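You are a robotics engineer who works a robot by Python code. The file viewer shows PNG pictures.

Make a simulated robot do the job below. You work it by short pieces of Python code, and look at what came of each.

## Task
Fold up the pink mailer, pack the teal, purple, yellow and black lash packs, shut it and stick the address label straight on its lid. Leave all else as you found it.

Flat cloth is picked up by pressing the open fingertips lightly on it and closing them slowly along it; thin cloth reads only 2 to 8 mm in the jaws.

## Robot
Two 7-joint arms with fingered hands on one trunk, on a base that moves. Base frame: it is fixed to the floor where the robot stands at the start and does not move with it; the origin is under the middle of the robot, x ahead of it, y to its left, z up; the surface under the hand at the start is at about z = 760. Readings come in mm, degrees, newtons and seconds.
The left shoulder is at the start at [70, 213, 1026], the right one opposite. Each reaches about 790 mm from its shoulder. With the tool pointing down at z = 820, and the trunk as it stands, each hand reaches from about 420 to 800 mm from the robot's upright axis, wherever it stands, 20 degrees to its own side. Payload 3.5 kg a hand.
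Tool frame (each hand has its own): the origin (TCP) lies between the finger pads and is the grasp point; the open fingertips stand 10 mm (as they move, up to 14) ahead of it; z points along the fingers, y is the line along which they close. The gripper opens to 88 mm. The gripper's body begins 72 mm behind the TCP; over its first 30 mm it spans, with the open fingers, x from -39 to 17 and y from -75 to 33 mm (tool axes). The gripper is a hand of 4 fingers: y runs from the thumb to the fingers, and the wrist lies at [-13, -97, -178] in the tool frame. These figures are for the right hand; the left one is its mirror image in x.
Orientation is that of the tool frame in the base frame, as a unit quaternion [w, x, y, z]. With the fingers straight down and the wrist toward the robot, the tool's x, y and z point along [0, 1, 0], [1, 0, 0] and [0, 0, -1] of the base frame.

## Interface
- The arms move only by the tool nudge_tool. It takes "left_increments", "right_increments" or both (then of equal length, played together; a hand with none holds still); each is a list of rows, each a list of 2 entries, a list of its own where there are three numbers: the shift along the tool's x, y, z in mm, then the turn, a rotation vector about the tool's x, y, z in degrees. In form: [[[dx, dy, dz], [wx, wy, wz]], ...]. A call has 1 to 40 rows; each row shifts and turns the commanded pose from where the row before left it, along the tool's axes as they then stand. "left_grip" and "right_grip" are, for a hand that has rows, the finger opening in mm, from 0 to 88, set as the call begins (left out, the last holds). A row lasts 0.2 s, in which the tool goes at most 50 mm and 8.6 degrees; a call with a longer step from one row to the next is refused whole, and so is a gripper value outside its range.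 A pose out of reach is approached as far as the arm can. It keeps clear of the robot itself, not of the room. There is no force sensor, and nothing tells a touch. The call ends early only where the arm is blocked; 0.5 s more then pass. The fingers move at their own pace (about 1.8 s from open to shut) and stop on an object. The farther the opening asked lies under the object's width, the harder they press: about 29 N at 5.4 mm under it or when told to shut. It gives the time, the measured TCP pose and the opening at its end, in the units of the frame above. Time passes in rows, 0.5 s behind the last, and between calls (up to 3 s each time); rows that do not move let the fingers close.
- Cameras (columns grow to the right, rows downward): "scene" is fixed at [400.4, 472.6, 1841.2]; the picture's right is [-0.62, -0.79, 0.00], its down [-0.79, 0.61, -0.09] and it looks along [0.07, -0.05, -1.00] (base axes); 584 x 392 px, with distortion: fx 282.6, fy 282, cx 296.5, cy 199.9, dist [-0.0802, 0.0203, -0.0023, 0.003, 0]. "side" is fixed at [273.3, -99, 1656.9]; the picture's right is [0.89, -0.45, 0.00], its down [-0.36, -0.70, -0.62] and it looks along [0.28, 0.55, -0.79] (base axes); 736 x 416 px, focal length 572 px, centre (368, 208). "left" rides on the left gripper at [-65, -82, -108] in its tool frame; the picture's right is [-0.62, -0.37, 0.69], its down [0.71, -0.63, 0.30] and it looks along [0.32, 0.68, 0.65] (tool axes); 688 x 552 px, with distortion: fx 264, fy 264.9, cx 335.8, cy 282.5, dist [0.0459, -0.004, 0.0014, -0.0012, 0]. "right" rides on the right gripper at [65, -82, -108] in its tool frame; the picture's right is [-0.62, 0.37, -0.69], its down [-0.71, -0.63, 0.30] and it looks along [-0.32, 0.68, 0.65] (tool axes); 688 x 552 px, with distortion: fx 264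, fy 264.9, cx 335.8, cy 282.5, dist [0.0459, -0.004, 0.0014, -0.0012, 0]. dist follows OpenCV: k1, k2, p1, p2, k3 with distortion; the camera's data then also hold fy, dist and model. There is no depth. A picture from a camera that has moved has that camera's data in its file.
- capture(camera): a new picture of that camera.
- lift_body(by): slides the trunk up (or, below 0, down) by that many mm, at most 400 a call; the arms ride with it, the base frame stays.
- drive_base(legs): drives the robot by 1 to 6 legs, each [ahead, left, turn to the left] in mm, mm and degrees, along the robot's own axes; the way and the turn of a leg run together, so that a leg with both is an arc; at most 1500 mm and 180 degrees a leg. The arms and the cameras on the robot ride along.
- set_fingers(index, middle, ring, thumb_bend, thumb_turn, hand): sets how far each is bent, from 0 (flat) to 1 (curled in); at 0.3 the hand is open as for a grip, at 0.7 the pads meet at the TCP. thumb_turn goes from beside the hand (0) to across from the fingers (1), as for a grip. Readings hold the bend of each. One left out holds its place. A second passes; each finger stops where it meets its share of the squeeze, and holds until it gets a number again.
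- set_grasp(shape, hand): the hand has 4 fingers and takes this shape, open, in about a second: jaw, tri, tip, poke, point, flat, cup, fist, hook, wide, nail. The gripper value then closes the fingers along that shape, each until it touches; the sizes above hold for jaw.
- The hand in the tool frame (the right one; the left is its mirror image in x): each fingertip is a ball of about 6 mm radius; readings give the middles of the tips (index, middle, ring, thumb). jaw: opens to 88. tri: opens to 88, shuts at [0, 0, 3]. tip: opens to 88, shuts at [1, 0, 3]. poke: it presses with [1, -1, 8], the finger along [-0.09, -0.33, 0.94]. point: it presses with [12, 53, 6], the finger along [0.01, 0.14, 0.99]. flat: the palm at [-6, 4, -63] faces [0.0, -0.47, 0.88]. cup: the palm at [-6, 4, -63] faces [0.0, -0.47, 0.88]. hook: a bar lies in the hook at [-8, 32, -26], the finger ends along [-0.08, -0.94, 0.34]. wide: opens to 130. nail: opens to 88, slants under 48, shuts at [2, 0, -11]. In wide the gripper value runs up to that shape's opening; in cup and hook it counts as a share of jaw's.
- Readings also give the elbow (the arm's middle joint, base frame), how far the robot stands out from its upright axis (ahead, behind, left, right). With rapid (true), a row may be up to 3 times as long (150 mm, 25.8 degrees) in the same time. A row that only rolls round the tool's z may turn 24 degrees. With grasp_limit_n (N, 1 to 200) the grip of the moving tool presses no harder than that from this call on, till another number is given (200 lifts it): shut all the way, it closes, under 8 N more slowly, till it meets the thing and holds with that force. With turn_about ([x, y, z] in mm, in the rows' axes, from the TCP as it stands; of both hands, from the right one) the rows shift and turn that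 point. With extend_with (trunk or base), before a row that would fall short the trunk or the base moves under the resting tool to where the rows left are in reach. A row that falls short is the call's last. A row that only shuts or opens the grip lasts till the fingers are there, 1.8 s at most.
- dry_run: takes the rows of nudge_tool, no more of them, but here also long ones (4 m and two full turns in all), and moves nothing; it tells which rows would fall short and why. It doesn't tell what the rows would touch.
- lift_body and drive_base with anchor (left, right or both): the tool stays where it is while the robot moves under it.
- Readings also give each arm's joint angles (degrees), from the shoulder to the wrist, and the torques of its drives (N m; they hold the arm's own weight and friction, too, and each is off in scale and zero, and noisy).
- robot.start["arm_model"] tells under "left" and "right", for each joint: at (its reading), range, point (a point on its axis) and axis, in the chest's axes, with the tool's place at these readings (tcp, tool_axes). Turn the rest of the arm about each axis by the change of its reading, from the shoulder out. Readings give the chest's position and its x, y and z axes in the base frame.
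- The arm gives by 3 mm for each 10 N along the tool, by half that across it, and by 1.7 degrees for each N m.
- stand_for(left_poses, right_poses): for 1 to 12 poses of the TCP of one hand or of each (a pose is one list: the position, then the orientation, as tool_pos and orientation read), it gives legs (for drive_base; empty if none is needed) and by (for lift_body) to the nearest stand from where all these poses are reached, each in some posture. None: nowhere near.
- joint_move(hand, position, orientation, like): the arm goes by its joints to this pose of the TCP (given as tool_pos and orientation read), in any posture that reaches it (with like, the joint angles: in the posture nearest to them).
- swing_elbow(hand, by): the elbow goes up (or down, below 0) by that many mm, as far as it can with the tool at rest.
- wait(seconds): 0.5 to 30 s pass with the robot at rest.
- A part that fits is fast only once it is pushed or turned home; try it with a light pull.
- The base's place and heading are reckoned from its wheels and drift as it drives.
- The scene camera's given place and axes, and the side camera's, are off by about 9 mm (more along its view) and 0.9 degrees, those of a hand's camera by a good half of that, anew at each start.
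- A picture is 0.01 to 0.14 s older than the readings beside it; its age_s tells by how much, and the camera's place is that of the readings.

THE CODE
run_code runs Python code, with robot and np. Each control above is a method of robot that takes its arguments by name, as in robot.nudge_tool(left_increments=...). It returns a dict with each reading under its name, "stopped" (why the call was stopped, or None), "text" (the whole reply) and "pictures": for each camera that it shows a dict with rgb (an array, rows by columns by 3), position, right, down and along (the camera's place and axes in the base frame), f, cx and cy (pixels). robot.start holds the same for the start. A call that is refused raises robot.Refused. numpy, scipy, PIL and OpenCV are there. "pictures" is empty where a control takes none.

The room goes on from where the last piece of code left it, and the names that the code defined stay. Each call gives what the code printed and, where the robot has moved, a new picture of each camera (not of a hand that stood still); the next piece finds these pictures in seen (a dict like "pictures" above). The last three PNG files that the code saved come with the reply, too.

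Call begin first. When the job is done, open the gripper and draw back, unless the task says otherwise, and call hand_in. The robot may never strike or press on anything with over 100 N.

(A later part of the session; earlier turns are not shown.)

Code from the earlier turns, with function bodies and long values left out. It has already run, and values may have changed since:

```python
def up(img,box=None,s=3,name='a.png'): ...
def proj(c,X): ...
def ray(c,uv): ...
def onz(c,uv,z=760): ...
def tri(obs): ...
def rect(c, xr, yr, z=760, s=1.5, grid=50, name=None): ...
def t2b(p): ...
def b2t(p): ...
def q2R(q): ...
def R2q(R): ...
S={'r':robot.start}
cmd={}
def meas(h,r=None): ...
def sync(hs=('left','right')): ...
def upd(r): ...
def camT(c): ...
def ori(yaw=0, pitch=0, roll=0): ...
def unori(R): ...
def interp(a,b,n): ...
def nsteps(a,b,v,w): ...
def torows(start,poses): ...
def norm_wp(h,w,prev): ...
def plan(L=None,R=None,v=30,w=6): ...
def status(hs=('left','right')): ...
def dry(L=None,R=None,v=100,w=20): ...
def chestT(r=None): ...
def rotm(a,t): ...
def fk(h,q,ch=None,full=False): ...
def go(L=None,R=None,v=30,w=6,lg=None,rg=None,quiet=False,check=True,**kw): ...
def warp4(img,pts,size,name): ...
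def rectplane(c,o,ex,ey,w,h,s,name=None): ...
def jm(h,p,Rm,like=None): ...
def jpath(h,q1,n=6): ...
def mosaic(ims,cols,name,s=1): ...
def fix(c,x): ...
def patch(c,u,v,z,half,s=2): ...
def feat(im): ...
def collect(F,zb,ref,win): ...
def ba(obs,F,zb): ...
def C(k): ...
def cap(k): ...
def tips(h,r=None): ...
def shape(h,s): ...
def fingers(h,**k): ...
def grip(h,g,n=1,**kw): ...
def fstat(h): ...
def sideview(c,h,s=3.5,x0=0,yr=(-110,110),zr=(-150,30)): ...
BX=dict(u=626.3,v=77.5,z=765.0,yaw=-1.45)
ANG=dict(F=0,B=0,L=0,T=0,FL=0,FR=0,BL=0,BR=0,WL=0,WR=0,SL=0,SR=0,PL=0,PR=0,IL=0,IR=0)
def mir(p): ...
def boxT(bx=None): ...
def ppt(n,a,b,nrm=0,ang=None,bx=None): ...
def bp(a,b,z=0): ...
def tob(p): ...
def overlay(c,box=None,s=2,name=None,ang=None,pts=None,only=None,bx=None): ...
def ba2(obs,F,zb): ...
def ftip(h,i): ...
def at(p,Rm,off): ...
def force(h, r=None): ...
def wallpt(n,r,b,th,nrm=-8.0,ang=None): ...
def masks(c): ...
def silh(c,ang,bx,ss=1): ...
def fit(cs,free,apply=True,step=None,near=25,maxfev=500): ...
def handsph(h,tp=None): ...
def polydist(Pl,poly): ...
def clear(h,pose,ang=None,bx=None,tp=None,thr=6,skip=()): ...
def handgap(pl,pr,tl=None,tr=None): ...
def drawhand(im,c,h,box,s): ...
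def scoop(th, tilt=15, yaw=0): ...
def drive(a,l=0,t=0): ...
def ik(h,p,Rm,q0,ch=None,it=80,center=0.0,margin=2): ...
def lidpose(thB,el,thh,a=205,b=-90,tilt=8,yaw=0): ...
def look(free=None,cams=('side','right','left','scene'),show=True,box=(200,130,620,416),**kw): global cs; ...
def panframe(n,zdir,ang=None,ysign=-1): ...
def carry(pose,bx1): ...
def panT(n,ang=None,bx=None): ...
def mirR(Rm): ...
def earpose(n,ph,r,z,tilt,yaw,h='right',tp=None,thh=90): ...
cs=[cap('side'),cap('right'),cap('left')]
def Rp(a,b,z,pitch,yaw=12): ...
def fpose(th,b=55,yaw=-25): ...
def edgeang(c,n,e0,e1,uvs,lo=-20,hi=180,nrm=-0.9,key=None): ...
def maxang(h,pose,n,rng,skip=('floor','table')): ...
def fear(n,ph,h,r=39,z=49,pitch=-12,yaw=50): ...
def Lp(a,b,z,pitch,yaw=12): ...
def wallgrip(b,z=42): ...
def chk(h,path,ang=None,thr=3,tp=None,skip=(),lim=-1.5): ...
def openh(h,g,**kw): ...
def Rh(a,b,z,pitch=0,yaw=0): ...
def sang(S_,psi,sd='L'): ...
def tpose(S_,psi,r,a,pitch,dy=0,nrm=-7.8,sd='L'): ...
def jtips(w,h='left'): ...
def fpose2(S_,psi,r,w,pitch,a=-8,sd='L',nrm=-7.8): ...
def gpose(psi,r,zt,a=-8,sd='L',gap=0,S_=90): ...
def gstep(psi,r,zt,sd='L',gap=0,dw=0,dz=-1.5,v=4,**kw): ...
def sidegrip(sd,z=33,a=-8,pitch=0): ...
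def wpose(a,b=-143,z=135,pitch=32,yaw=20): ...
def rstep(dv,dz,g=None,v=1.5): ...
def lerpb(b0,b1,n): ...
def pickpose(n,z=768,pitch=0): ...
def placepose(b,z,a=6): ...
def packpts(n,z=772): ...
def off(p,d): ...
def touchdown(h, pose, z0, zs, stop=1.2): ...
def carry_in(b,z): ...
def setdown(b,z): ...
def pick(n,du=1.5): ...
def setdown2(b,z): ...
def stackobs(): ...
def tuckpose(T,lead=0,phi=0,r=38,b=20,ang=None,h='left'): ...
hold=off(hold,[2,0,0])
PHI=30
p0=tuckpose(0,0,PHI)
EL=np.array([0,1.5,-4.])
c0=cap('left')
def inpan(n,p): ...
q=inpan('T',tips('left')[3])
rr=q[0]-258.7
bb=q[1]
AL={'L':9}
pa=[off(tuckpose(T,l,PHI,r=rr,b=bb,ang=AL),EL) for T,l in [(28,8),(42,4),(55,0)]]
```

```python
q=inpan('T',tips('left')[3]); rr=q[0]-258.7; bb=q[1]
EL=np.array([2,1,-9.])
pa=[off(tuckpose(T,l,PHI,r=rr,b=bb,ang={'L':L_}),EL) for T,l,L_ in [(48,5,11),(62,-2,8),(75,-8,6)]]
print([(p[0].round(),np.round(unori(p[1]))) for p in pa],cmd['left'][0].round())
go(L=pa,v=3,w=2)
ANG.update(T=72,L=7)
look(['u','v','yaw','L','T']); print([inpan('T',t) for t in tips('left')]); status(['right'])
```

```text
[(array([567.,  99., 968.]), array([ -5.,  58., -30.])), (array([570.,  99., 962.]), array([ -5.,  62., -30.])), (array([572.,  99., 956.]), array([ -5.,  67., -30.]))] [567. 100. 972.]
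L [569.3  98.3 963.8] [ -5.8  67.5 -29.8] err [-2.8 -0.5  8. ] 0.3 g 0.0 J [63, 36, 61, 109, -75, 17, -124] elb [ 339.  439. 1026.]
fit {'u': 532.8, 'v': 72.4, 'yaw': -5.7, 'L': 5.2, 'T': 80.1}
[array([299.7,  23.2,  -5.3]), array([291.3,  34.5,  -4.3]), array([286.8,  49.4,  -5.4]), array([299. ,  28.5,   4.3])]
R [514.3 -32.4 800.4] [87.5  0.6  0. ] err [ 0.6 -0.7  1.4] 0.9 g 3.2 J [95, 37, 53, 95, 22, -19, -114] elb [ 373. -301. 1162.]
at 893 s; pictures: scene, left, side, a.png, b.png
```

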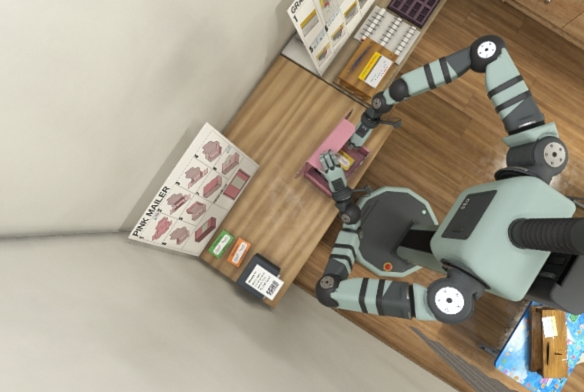

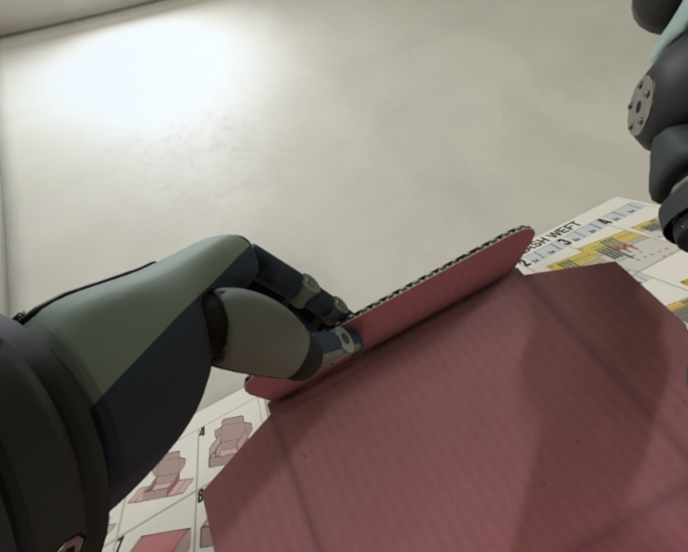

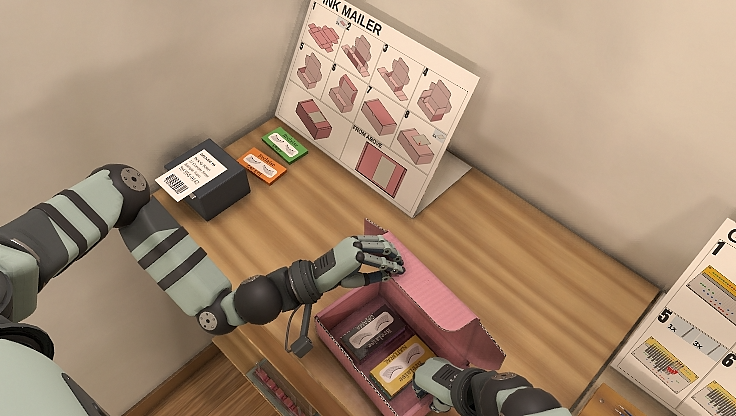

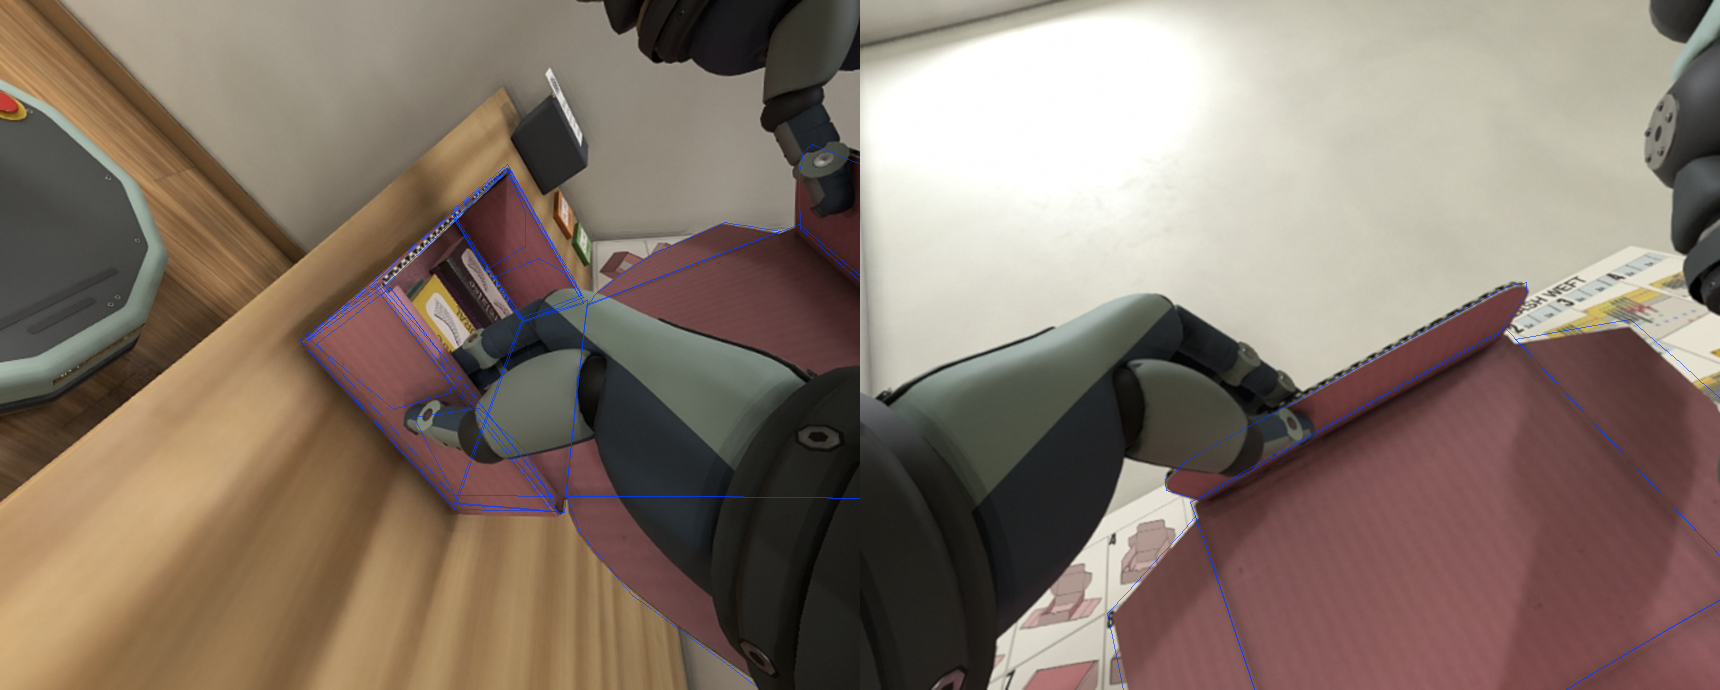

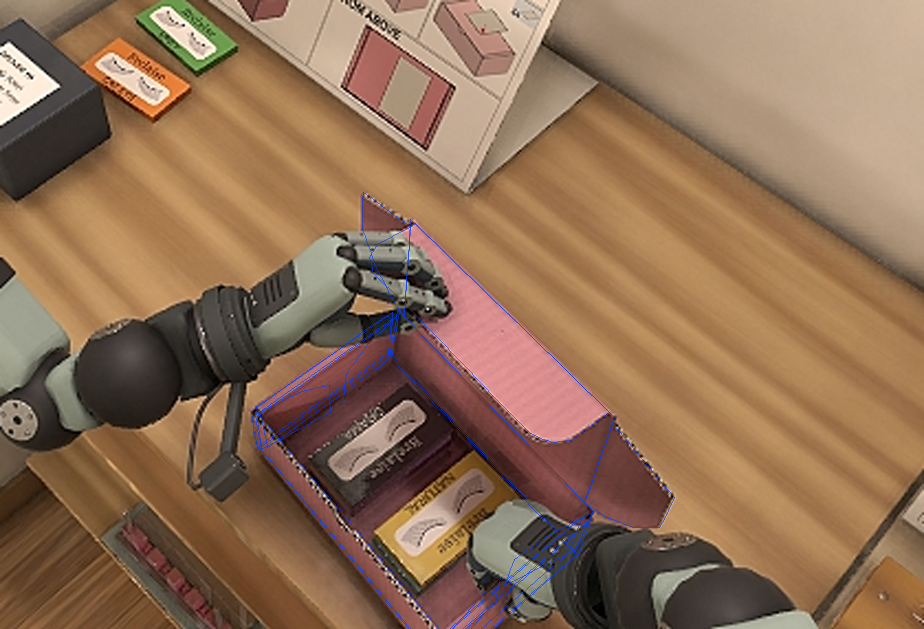

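```python
q=inpan('T',tips('left')[3]); rr=q[0]-258.7-1; bb=q[1]
EL=np.array([3,0.5,-7.])
pa=[off(tuckpose(T,l,PHI,r=rr,b=bb,ang={'L':L_}),EL) for T,l,L_ in [(90,-16,4),(100,-21,3)]]
print([(p[0].round(),np.round(unori(p[1]))) for p in pa],cmd['left'][0].round())
go(L=pa,v=3,w=2)
ANG.update(T=100,L=3)
look(['u','v','yaw','L','T'],show=False); im=overlay(cs[0],(200,130,620,416),2); Tmax=ANG['T']
EL=np.array([3,0.5,-6.])
go(L=[off(tuckpose(T,l,PHI,r=rr,b=bb,ang={'L':L_}),EL) for T,l,L_ in [(85,-12,3),(72,-4,3)]],v=4,w=3)
openh('left',36,grasp_limit_n=200)
p=cmd['left']; go(L=[(p[0]-50*p[1][:,2],p[1])],v=10)
ANG.update(T=65,L=2)
look(['u','v','yaw','L','T','WL','WR']); mosaic([im,overlay(cs[0],(200,130,620,416),2)],2,'b.png')
```

```text
[(array([573.,  99., 949.]), array([ -6.,  72., -30.])), (array([575.,  99., 943.]), array([ -6.,  76., -30.]))] [572.  99. 956.]
L [573.3  99.4 954.7] [ -5.5  76.9 -30.4] err [-2.1  0.3 11.6] 0.6 g 0.0 J [51, 35, 72, 99, -73, 2, -126] elb [316. 431. 990.]
fit {'u': 532.6, 'v': 72.1, 'yaw': -5.8, 'L': 3.0, 'T': 95.5}
L [575.1  98.2 969.5] [ -6.5  65.  -29.7] err [-2.4 -0.3  6.1] 0.6 g 0.0 J [56, 41, 74, 112, -62, 16, -124] elb [ 321.  456. 1015.]
L [539.4 127.1 987. ] [ -6.4  64.8 -29.7] err [-1.5 -0.2  5.5] 0.6 g 35.7 J [56, 49, 71, 123, -65, 15, -130] elb [ 297.  485. 1027.]
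fit {'u': 528.3, 'v': 72.9, 'yaw': -3.7, 'L': 2.7, 'T': 60.6, 'WL': 0.4, 'WR': 0.5}
at 900 s; pictures: scene, left, side, a.png, b.png
```

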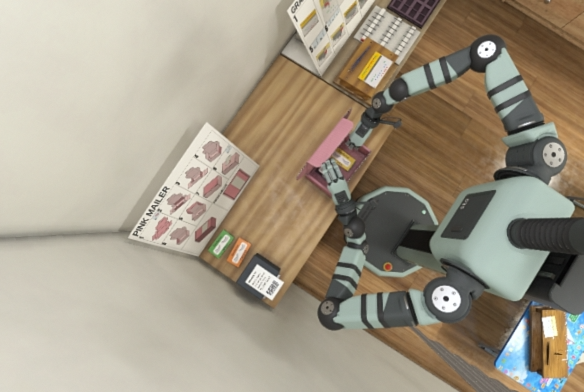

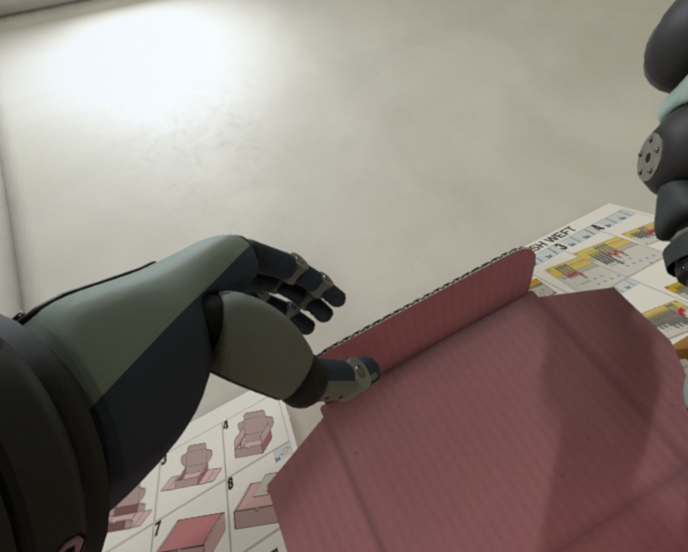

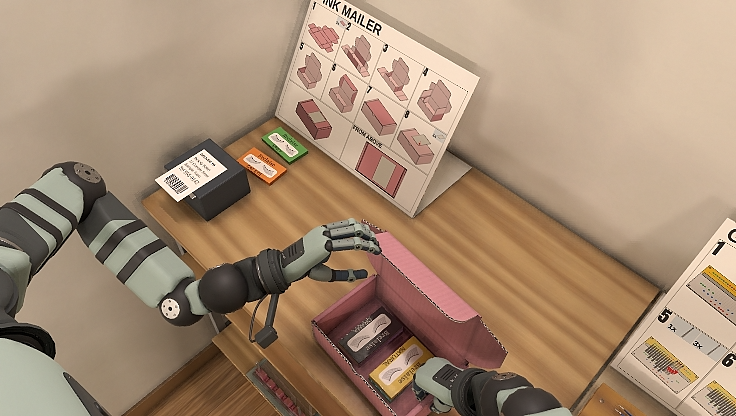

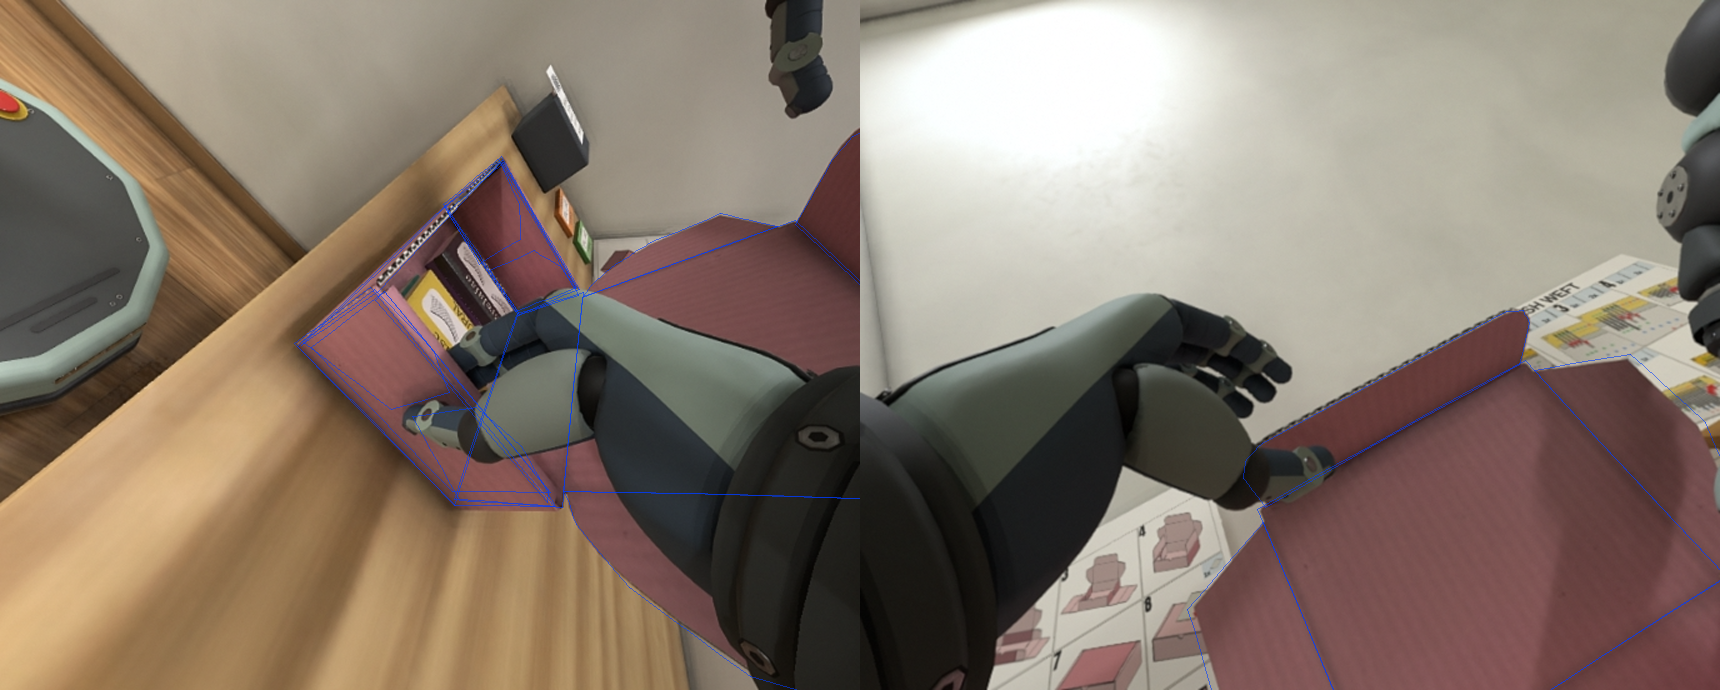

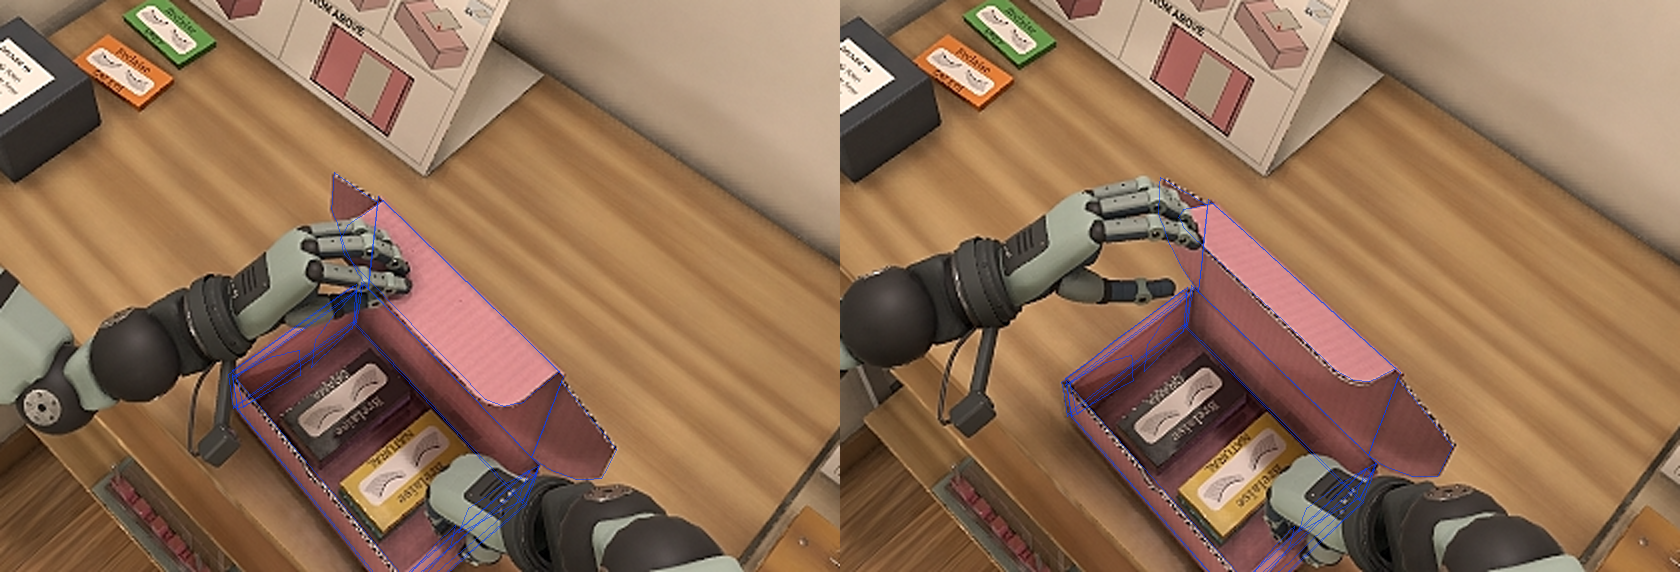

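```python
go(R=[off(hold,[0,0,0])],v=3,quiet=True)
openh('right',26,grasp_limit_n=200)
p=cmd['right']; go(R=[off(p,[0,0,45]),off(p,[-40,-70,90])],v=12,quiet=True)
p=cmd['left']; go(L=[off(p,[-20,90,10])],v=15,quiet=True)
look(['u','v','yaw','B','L','T','WL','WR'],show=False)
def wingpose(h,W,al,el=25,r=32,s=92,L=None,Lh=None,bx=None):
    sg=1 if h=='left' else -1; n='WL' if sg>0 else 'WR'
    L=ANG['L'] if L is None else L; Lh=L if Lh is None else Lh
    p=ppt(n,131+s,sg*(97.5+r),-0.9,{n:W,'L':L},bx)
    Rm,_=panT(n,{n:al,'L':Lh},bx); ex,ey,ez=Rm.T; e=np.radians(el)
    z=-sg*ey*np.cos(e)-ex*np.sin(e); y=-ez; x=np.cross(y,z)
    return at(p,np.c_[x,y,z],np.array([0,0,3.]))
L0=ANG['L']
WS=[(0,0,L0),(10,20,L0),(25,35,L0),(45,50,L0),(65,62,L0),(80,67,L0),(91,68,L0),(91,68,20),(91,68,35),(91,68,50),(91,68,62)]
def wcheck(el=25,r=32,s=92,WS=WS):
    for W,al,L_ in WS:
        an={'WL':W,'WR':W,'L':L_}
        pl=wingpose('left',W,al,el,r,s,L_,L0); pr=wingpose('right',W,al,el,r,s,L_,L0)
        print((W,al,round(L_)),pl[0].round(),{k:v for k,v in clear('left',pl,an,tp=jtips(2),thr=9).items() if not(k.endswith('tip/WL'))},handgap(pl,pr,jtips(2),jtips(2,'right')))
for el in (15,30): print(el); wcheck(el)
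```

```text
fit {'u': 528.8, 'v': 73.1, 'yaw': -3.9, 'B': 83.8, 'L': 3.2, 'T': 58.8, 'WL': -1.1, 'WR': -1.3}
15
(0, 0, 3) [615. 200. 920.] {'index/WL': 5, 'middle/WL': 5, 'ring/WL': 6, 'thumb/WL': 8} (244, 'indextip', 'indextip')
(10, 20, 3) [609. 200. 920.] {'index/WL': 3, 'middle/WL': 3, 'ring/WL': 3} (241, 'thumbtip', 'thumbtip')
(25, 35, 3) [600. 197. 920.] {'index/WL': 3, 'middle/WL': 3, 'ring/WL': 3} (233, 'thumbtip', 'thumbtip')
(45, 50, 3) [590. 191. 921.] {'index/WL': 4, 'middle/WL': 4, 'ring/WL': 4} (185, 'cam', 'cam')
(65, 62, 3) [582. 182. 921.] {'index/WL': 5, 'middle/WL': 5, 'ring/WL': 7, 'thumb/WL': 8} (112, 'cam', 'cam')
(80, 67, 3) [579. 174. 921.] {'index/WL': 6, 'middle/WL': 7, 'ring/WL': 9, 'thumb/WL': 5} (71, 'wrist', 'wrist')
(91, 68, 3) [578. 168. 921.] {'index/WL': 6, 'middle/WL': 8, 'thumb/WL': 2} (51, 'wrist', 'wrist')
(91, 68, 20) [553. 170. 910.] {'index/WL': 6, 'middle/WL': 8, 'thumb/WL': 2} (51, 'wrist', 'wrist')
(91, 68, 35) [533. 171. 893.] {'index/WL': 6, 'middle/WL': 8, 'thumb/WL': 2} (51, 'wrist', 'wrist')
(91, 68, 50) [519. 172. 872.] {'index/WL': 6, 'middle/WL': 8, 'thumb/WL': 2} (51, 'wrist', 'wrist')
(91, 68, 62) [512. 172. 853.] {'thenar/T': 3, 'thumb/T': 5, 'ringtip/FL': 5, 'index/WL': 6, 'middle/WL': 8, 'thumb/WL': 2, 'ringtip/SL': 0, 'ring/SL': 3, 'ringtip/PL': -1, 'ring/PL': 3, 'ringtip/IL': 0, 'ring/IL': 7} (51, 'wrist', 'wrist')
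30
(0, 0, 3) [615. 200. 920.] {'index/WL': 5, 'middle/WL': 5, 'ring/WL': 6, 'thumb/WL': 8} (242, 'indextip', 'indextip')
(10, 20, 3) [609. 199. 921.] {'index/WL': 4, 'middle/WL': 2, 'ring/WL': 2} (241, 'thumbtip', 'thumbtip')
(25, 35, 3) [600. 197. 921.] {'index/WL': 4, 'middle/WL': 2, 'ring/WL': 2} (220, 'cam', 'cam')
(45, 50, 3) [590. 191. 922.] {'index/WL': 4, 'middle/WL': 3, 'ring/WL': 4} (148, 'cam', 'cam')
(65, 62, 3) [583. 182. 922.] {'index/WL': 5, 'middle/WL': 5, 'ring/WL': 7, 'thumb/WL': 8} (85, 'cam', 'cam')
(80, 67, 3) [580. 174. 922.] {'index/WL': 5, 'middle/WL': 7, 'thumb/WL': 5} (52, 'cam', 'cam')
(91, 68, 3) [579. 168. 922.] {'index/WL': 5, 'middle/WL': 8, 'thumb/WL': 3} (36, 'cam', 'cam')
(91, 68, 20) [553. 170. 910.] {'index/WL': 5, 'middle/WL': 8, 'thumb/WL': 3} (36, 'cam', 'cam')
(91, 68, 35) [534. 171. 894.] {'index/WL': 5, 'middle/WL': 8, 'thumb/WL': 3} (36, 'cam', 'cam')
(91, 68, 50) [519. 172. 873.] {'thenar/T': -1, 'thumb/T': 3, 'index/WL': 5, 'middle/WL': 8, 'thumb/WL': 3} (36, 'cam', 'cam')
(91, 68, 62) [512. 172. 854.] {'thenar/T': -4, 'thumb/T': -4, 'ringtip/FL': 8, 'index/WL': 5, 'middle/WL': 8, 'thumb/WL': 3, 'ringtip/SL': 2, 'ring/SL': 8, 'ringtip/PL': 3, 'ring/PL': 8, 'ringtip/IL': 4} (36, 'cam', 'cam')
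at 909 s; pictures: scene, right, left, side
```

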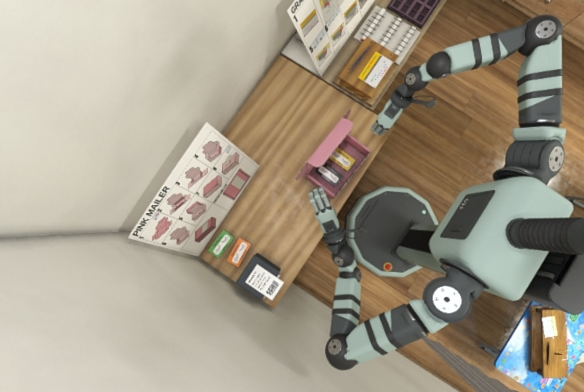

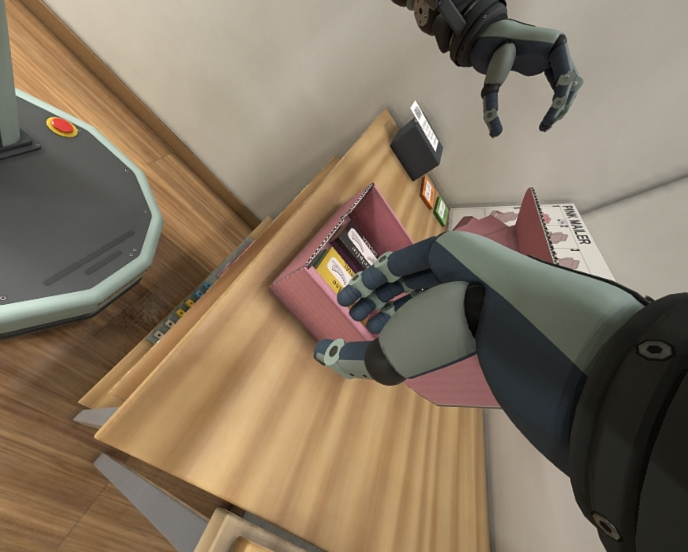

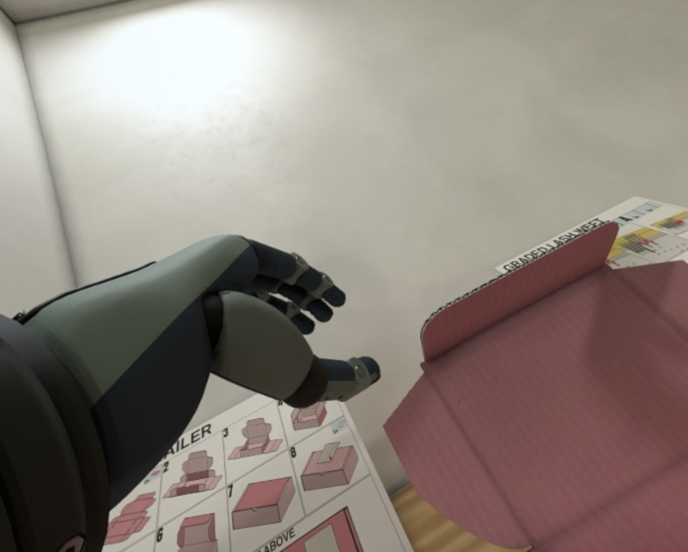

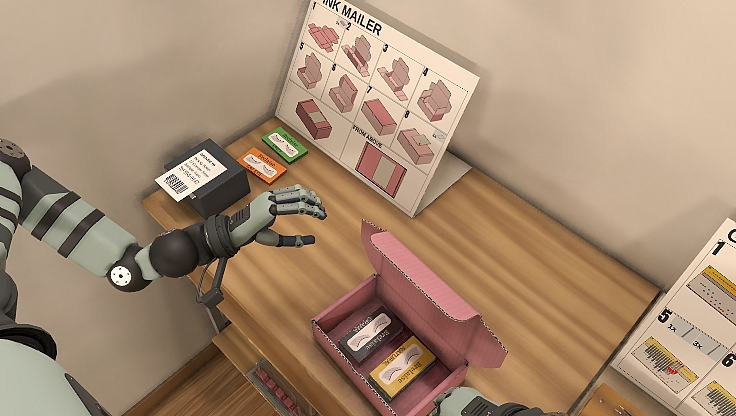

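```python
WS=[(0,0,L0),(10,20,L0),(25,35,L0),(45,50,L0),(65,62,L0),(80,67,L0),(91,68,L0),(91,68,20),(91,68,35),(91,68,50),(91,68,58)]
def wpath(h,el=15,WS=WS,r=32,s=92):
    P=[wingpose(h,W,al,el,r,s,L_,L0) for W,al,L_ in WS]; p=P[0]
    return [(p[0]-60*p[1][:,2],p[1])]+P
status()
PL_,PR_=wpath('left'),wpath('right')
out=plan(PL_,PR_,150,15)
print(len(out['left']))
d=robot.dry_run(left_increments=torows(cmd['left'],out['left']),right_increments=torows(cmd['right'],out['right'])); print(d['text'][:1500])
chk('left',PL_[:1],thr=15); chk('right',PR_[:1],thr=15)
```

```text
L [521.3 218.9 998. ] [ -6.2  64.8 -29.9] err [0.4 1.5 6.5] 0.6 g 35.7 J [60, 68, 66, 129, -61, 5, -119] elb [ 235.  549. 1078.]
R [ 473.5 -101.6  890.3] [87.4  0.5 -0.1] err [-0.2  0.1 -1.7] 0.9 g 25.7 J [115, 55, 49, 112, 33, -24, -115] elb [ 299. -372. 1213.]
20
left hand would fall short: row 16, 17, 18 (row 16: the arm would meet the other arm; short by 5.0 mm and 1.0 degrees; another posture of the arm reaches the last pose; with extend_with the robot looks for a place from which the rows are in reach)
left fingertips at the last pose, as now bent (base frame): [[445.0, 344.0, 868.0], [439.0, 345.0, 855.0], [432.0, 347.0, 842.0], [434.0, 296.0, 865.0]]
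right fingertips at the last pose, as now bent (base frame): [[499.0, 117.0, 863.0], [496.0, 115.0, 849.0], [489.0, 111.0, 836.0], [475.0, 148.0, 859.0]]
chk left {}
chk right {}
at 909 s; pictures: scene, side
```

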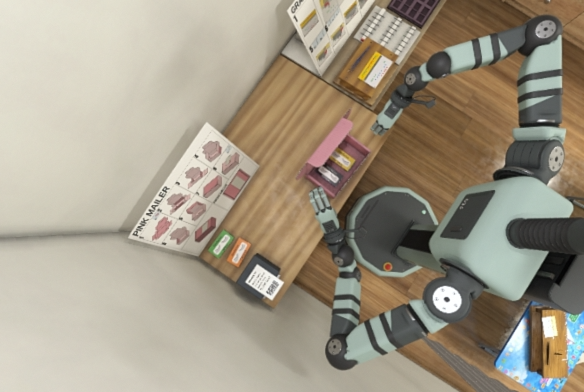

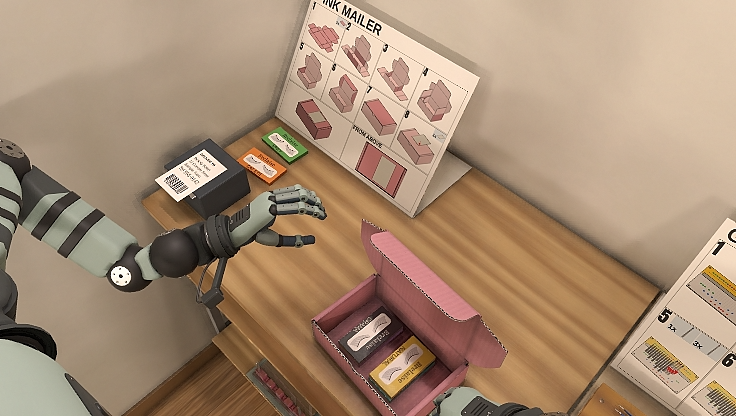

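```python
def mkWS(A): return [(0,0,L0),(10,20,L0),(25,35,L0),(45,48,L0),(65,min(A,58),L0),(80,A-1,L0),(90,A,L0),(90,A,20),(90,A,35),(90,A,50),(90,A,58)]
for A,el in [(66,15),(64,15),(62,15),(66,8),(66,22)]:
    WS=mkWS(A); PL_,PR_=wpath('left',el,WS),wpath('right',el,WS)
    out=plan(PL_,PR_,150,15)
    d=robot.dry_run(left_increments=torows(cmd['left'],out['left']),right_increments=torows(cmd['right'],out['right'])); print(A,el,len(out['left']),[l[:260] for l in d['text'].split('\n') if 'fingertips' not in l])
wcheck(15,WS=mkWS(63)[-6:])
```

```text
66 15 20 ['every row is in reach']
64 15 20 ['every row is in reach']
62 15 20 ['every row is in reach']
66 8 20 ['every row is in reach']
66 22 20 ['every row is in reach']
(80, 62, 3) [579. 174. 921.] {'index/WL': 6, 'middle/WL': 7, 'thumb/WL': 4} (96, 'cam', 'cam')
(90, 63, 3) [579. 169. 921.] {'index/WL': 6, 'middle/WL': 8, 'thumb/WL': 1} (81, 'cam', 'cam')
(90, 63, 20) [553. 170. 910.] {'index/WL': 6, 'middle/WL': 8, 'thumb/WL': 1} (81, 'cam', 'cam')
(90, 63, 35) [533. 172. 893.] {'index/WL': 6, 'middle/WL': 8, 'thumb/WL': 1} (81, 'cam', 'cam')
(90, 63, 50) [519. 173. 872.] {'index/WL': 6, 'middle/WL': 8, 'thumb/WL': 1} (81, 'cam', 'cam')
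(90, 63, 58) [514. 173. 860.] {'index/WL': 6, 'middle/WL': 8, 'thumb/WL': 1, 'ringtip/SL': 6, 'ring/SL': 9, 'ringtip/PL': 6, 'ring/PL': 9, 'ringtip/IL': 7} (81, 'cam', 'cam')
at 909 s; pictures: scene, side
```

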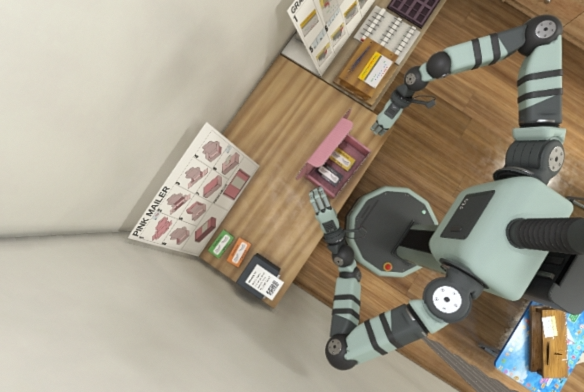

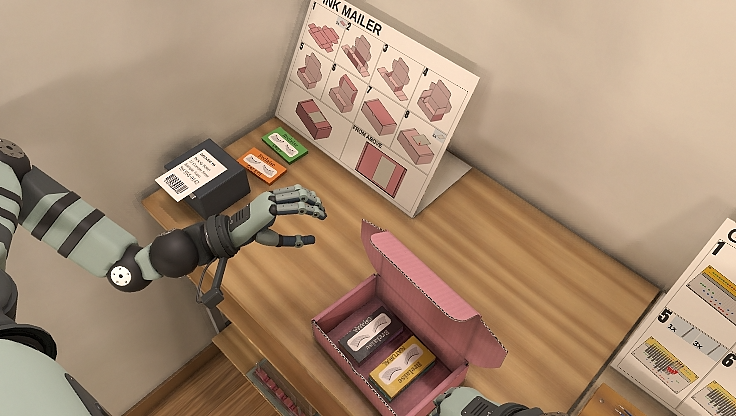

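```python
WS=mkWS(65); PL_,PR_=wpath('left',15,WS),wpath('right',15,WS)
go(L=PL_[:1],R=PR_[:1],v=20,w=6)
look(['u','v','yaw','L','WL','WR'],show=False); L0=ANG['L']
WS=mkWS(65); PL_,PR_=wpath('left',15,WS),wpath('right',15,WS)
ERR={h:meas(h)[0]-cmd[h][0] for h in cmd}
go(L=[off(PL_[1],-ERR['left'])],R=[off(PR_[1],-ERR['right'])],v=8)
print([inpan('WL',t) for t in tips('left')],[inpan('WR',t) for t in tips('right')])
look()
```

```text
L [621.3 257.7 940.3] [ -4.2  -2.9 -75.1] err [ 1.4 -0.   5.2] 0.4 g 35.7 J [76, 61, 75, 84, -9, -31, -20] elb [ 283.  529. 1109.]
R [ 594.9 -123.9  934.4] [-4.2 -3.  75.3] err [ 0.8 -1.9 -0.7] 0.5 g 25.7 J [70, 68, 79, 97, -11, -18, -23] elb [ 247. -406. 1105.]
fit {'u': 529.0, 'v': 72.9, 'yaw': -3.9, 'L': 3.2, 'WL': 2.1, 'WR': -1.4}
L [613.8 199.9 919.9] [ -4.2  -2.9 -75.1] err [-0.1  0.2  5.5] 0.4 g 35.7 J [74, 55, 74, 88, -12, -22, -22] elb [ 302.  514. 1095.]
R [598.5 -64.7 919.7] [-4.2 -3.  75.3] err [ 1.9 -2.1 -0.6] 0.5 g 25.7 J [69, 61, 78, 99, -13, -9, -24] elb [ 272. -384. 1093.]
[array([228.9, 127.1, -24.5]), array([214.6, 131.2, -24.4]), array([202. , 137.8, -25.1]), array([223.6, 131.7,  24.3])] [array([ 227.5, -128.8,  -19.6]), array([ 215. , -132.3,  -20.1]), array([ 200.4, -139. ,  -20. ]), array([ 223.6, -130.5,   19.1])]
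at 916 s; pictures: scene, right, left, side, a.png, b.png
```

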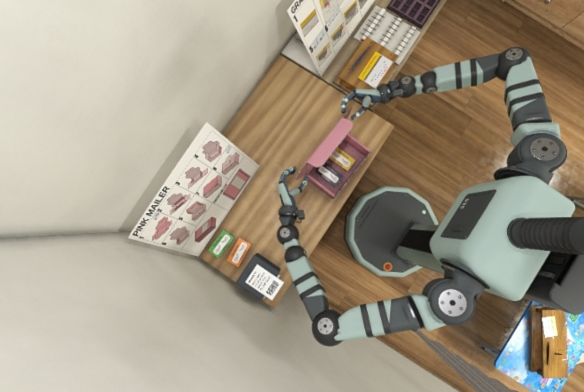

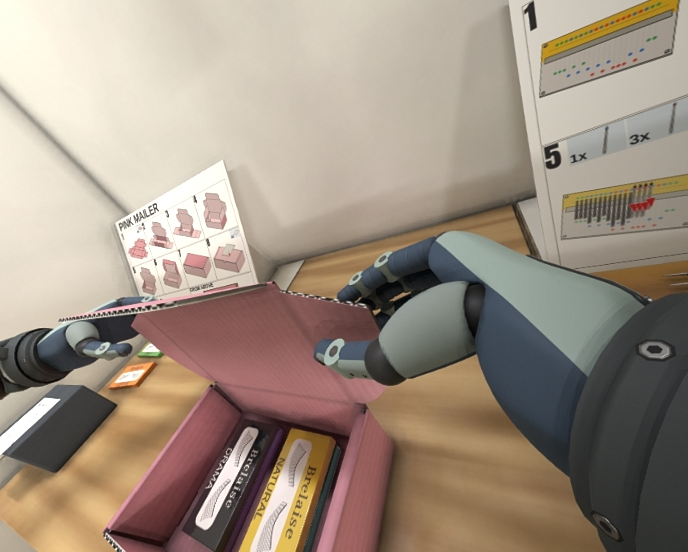

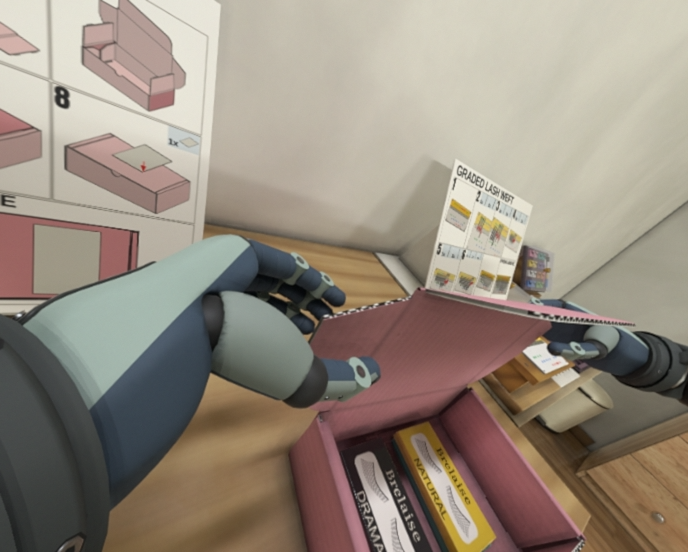

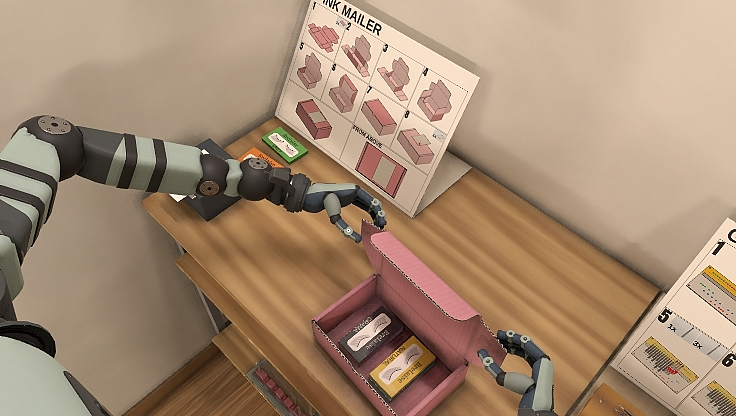

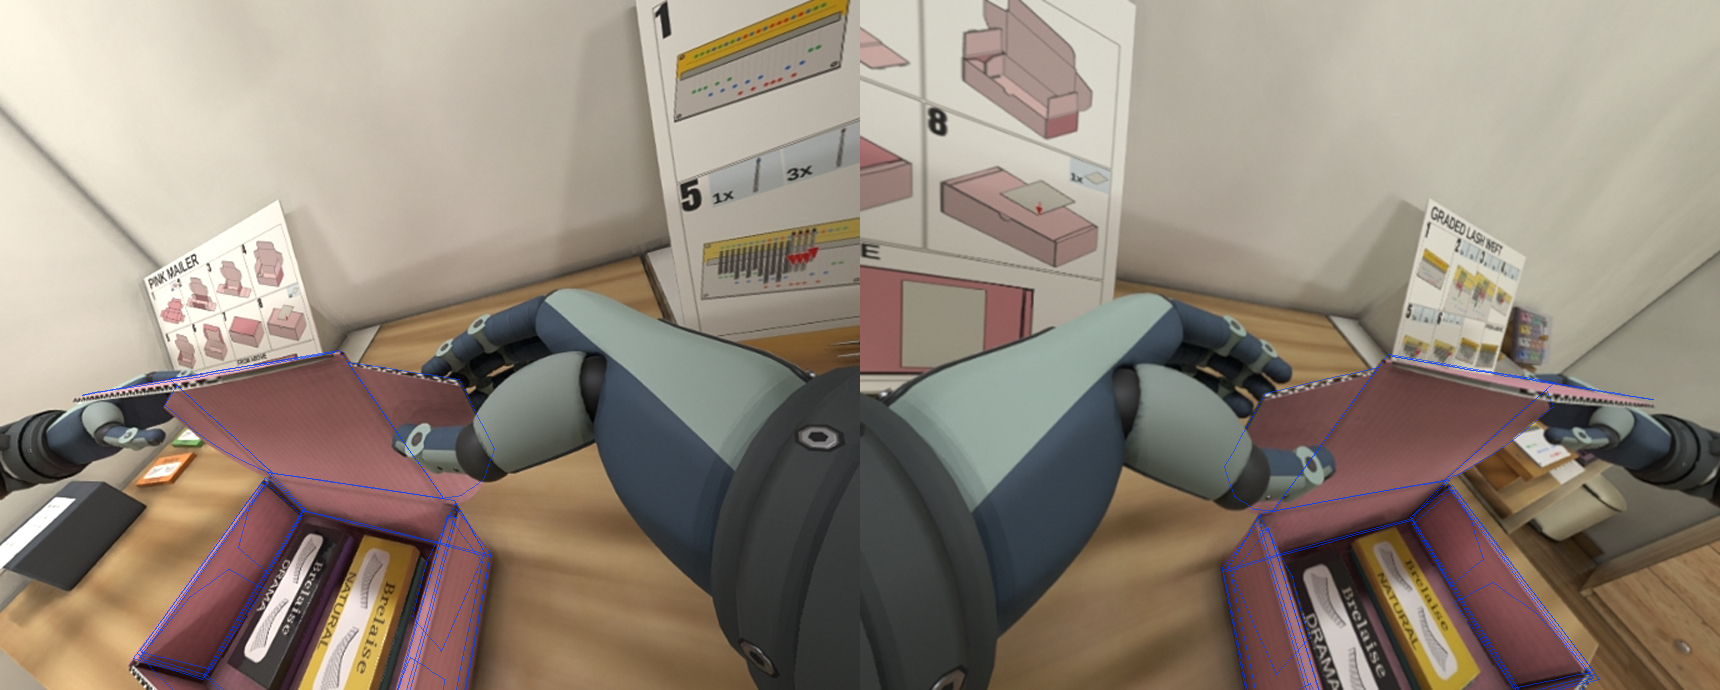

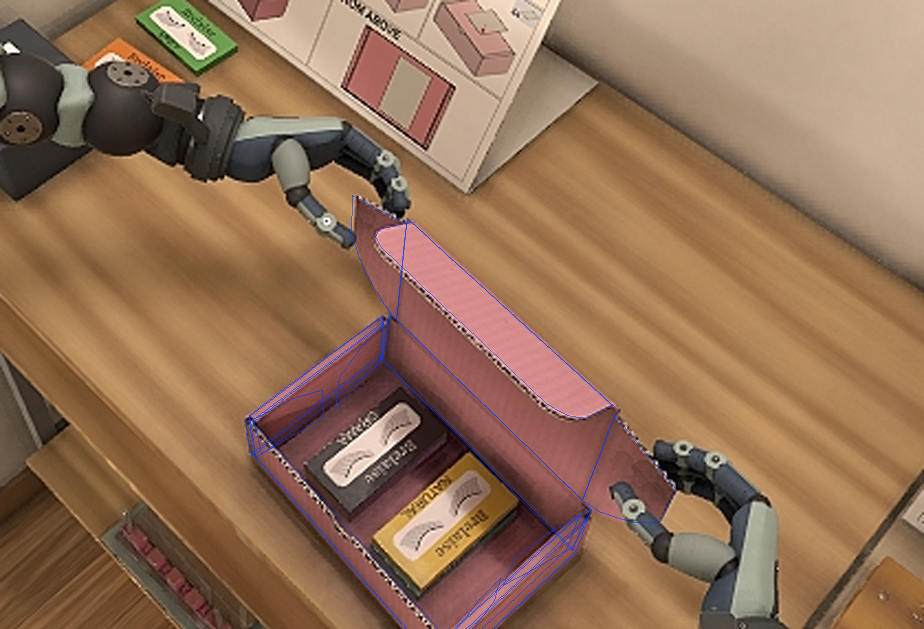

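```python
Z=[[[0,0,0],[0,0,0]]]
upd(robot.nudge_tool(left_increments=Z,right_increments=Z,left_grip=0,right_grip=0,grasp_limit_n=12)); upd(robot.wait(seconds=.5)); fstat('left'); fstat('right')
ERR={h:meas(h)[0]-cmd[h][0] for h in cmd}; print(ERR)
BX0=dict(BX); B0=ANG['B']
def wgo(steps,v=3,w=2.5,r=32,s=92):
    go(L=[off(wingpose('left',W,al,15,r,s,L_,L0),-ERR['left']) for W,al,L_ in steps],R=[off(wingpose('right',W,al,15,r,s,L_,L0),-ERR['right']) for W,al,L_ in steps],v=v,w=w)
wgo([(8,18,L0),(25,35,L0),(45,48,L0)])
ANG.update(WL=45,WR=45)
look(['u','v','yaw','L','WL','WR']); print([inpan('WL',t) for t in tips('left')],[inpan('WR',t) for t in tips('right')])
```

```text
left jaw 0.0 [0.7, 0.71, 0.71, 0.68, 1.0] [[-6.4, 1.9, 1.9], [8.7, 1.7, 2.4], [23.4, 1.2, 1.0], [-0.7, -8.6, 3.2]]
right jaw 0.0 [0.7, 0.71, 0.71, 0.68, 1.0] [[7.5, 2.4, 3.9], [-8.9, 2.2, 3.3], [-23.5, 1.0, 0.6], [0.3, -7.6, 2.6]]
{'left': array([-0.31582202,  0.79831609,  5.64748221]), 'right': array([ 1.85793344, -2.17129154, -0.65251779])}
L [591.8 192.4 922.1] [ 44.2  -2.1 -72.7] err [1.5 2.2 6.9] 0.2 g 0.0 J [58, 50, 76, 120, -52, 52, -51] elb [ 293.  494. 1036.]
R [571.9 -53.1 921.4] [-52.5  -2.4  73. ] err [ 0.4 -2.8 -0.1] 0.8 g 0.0 J [44, 41, 84, 122, -81, 55, -82] elb [ 291. -313.  981.]
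fit {'u': 515.7, 'v': 73.5, 'yaw': -4.8, 'L': -3.6, 'WL': 43.9, 'WR': 48.6}
[array([226. , 129.8,  -6.9]), array([214.2, 131.3,  -7.4]), array([201.9, 137.3,  -7.4]), array([223.5, 129.9,   3.5])] [array([ 228. , -125.1,   -7.1]), array([ 214.3, -128.4,   -7.8]), array([ 201.2, -133.2,   -7.9]), array([ 223.6, -127.8,    2.6])]
at 923 s; pictures: scene, right, left, side, a.png, b.png
```

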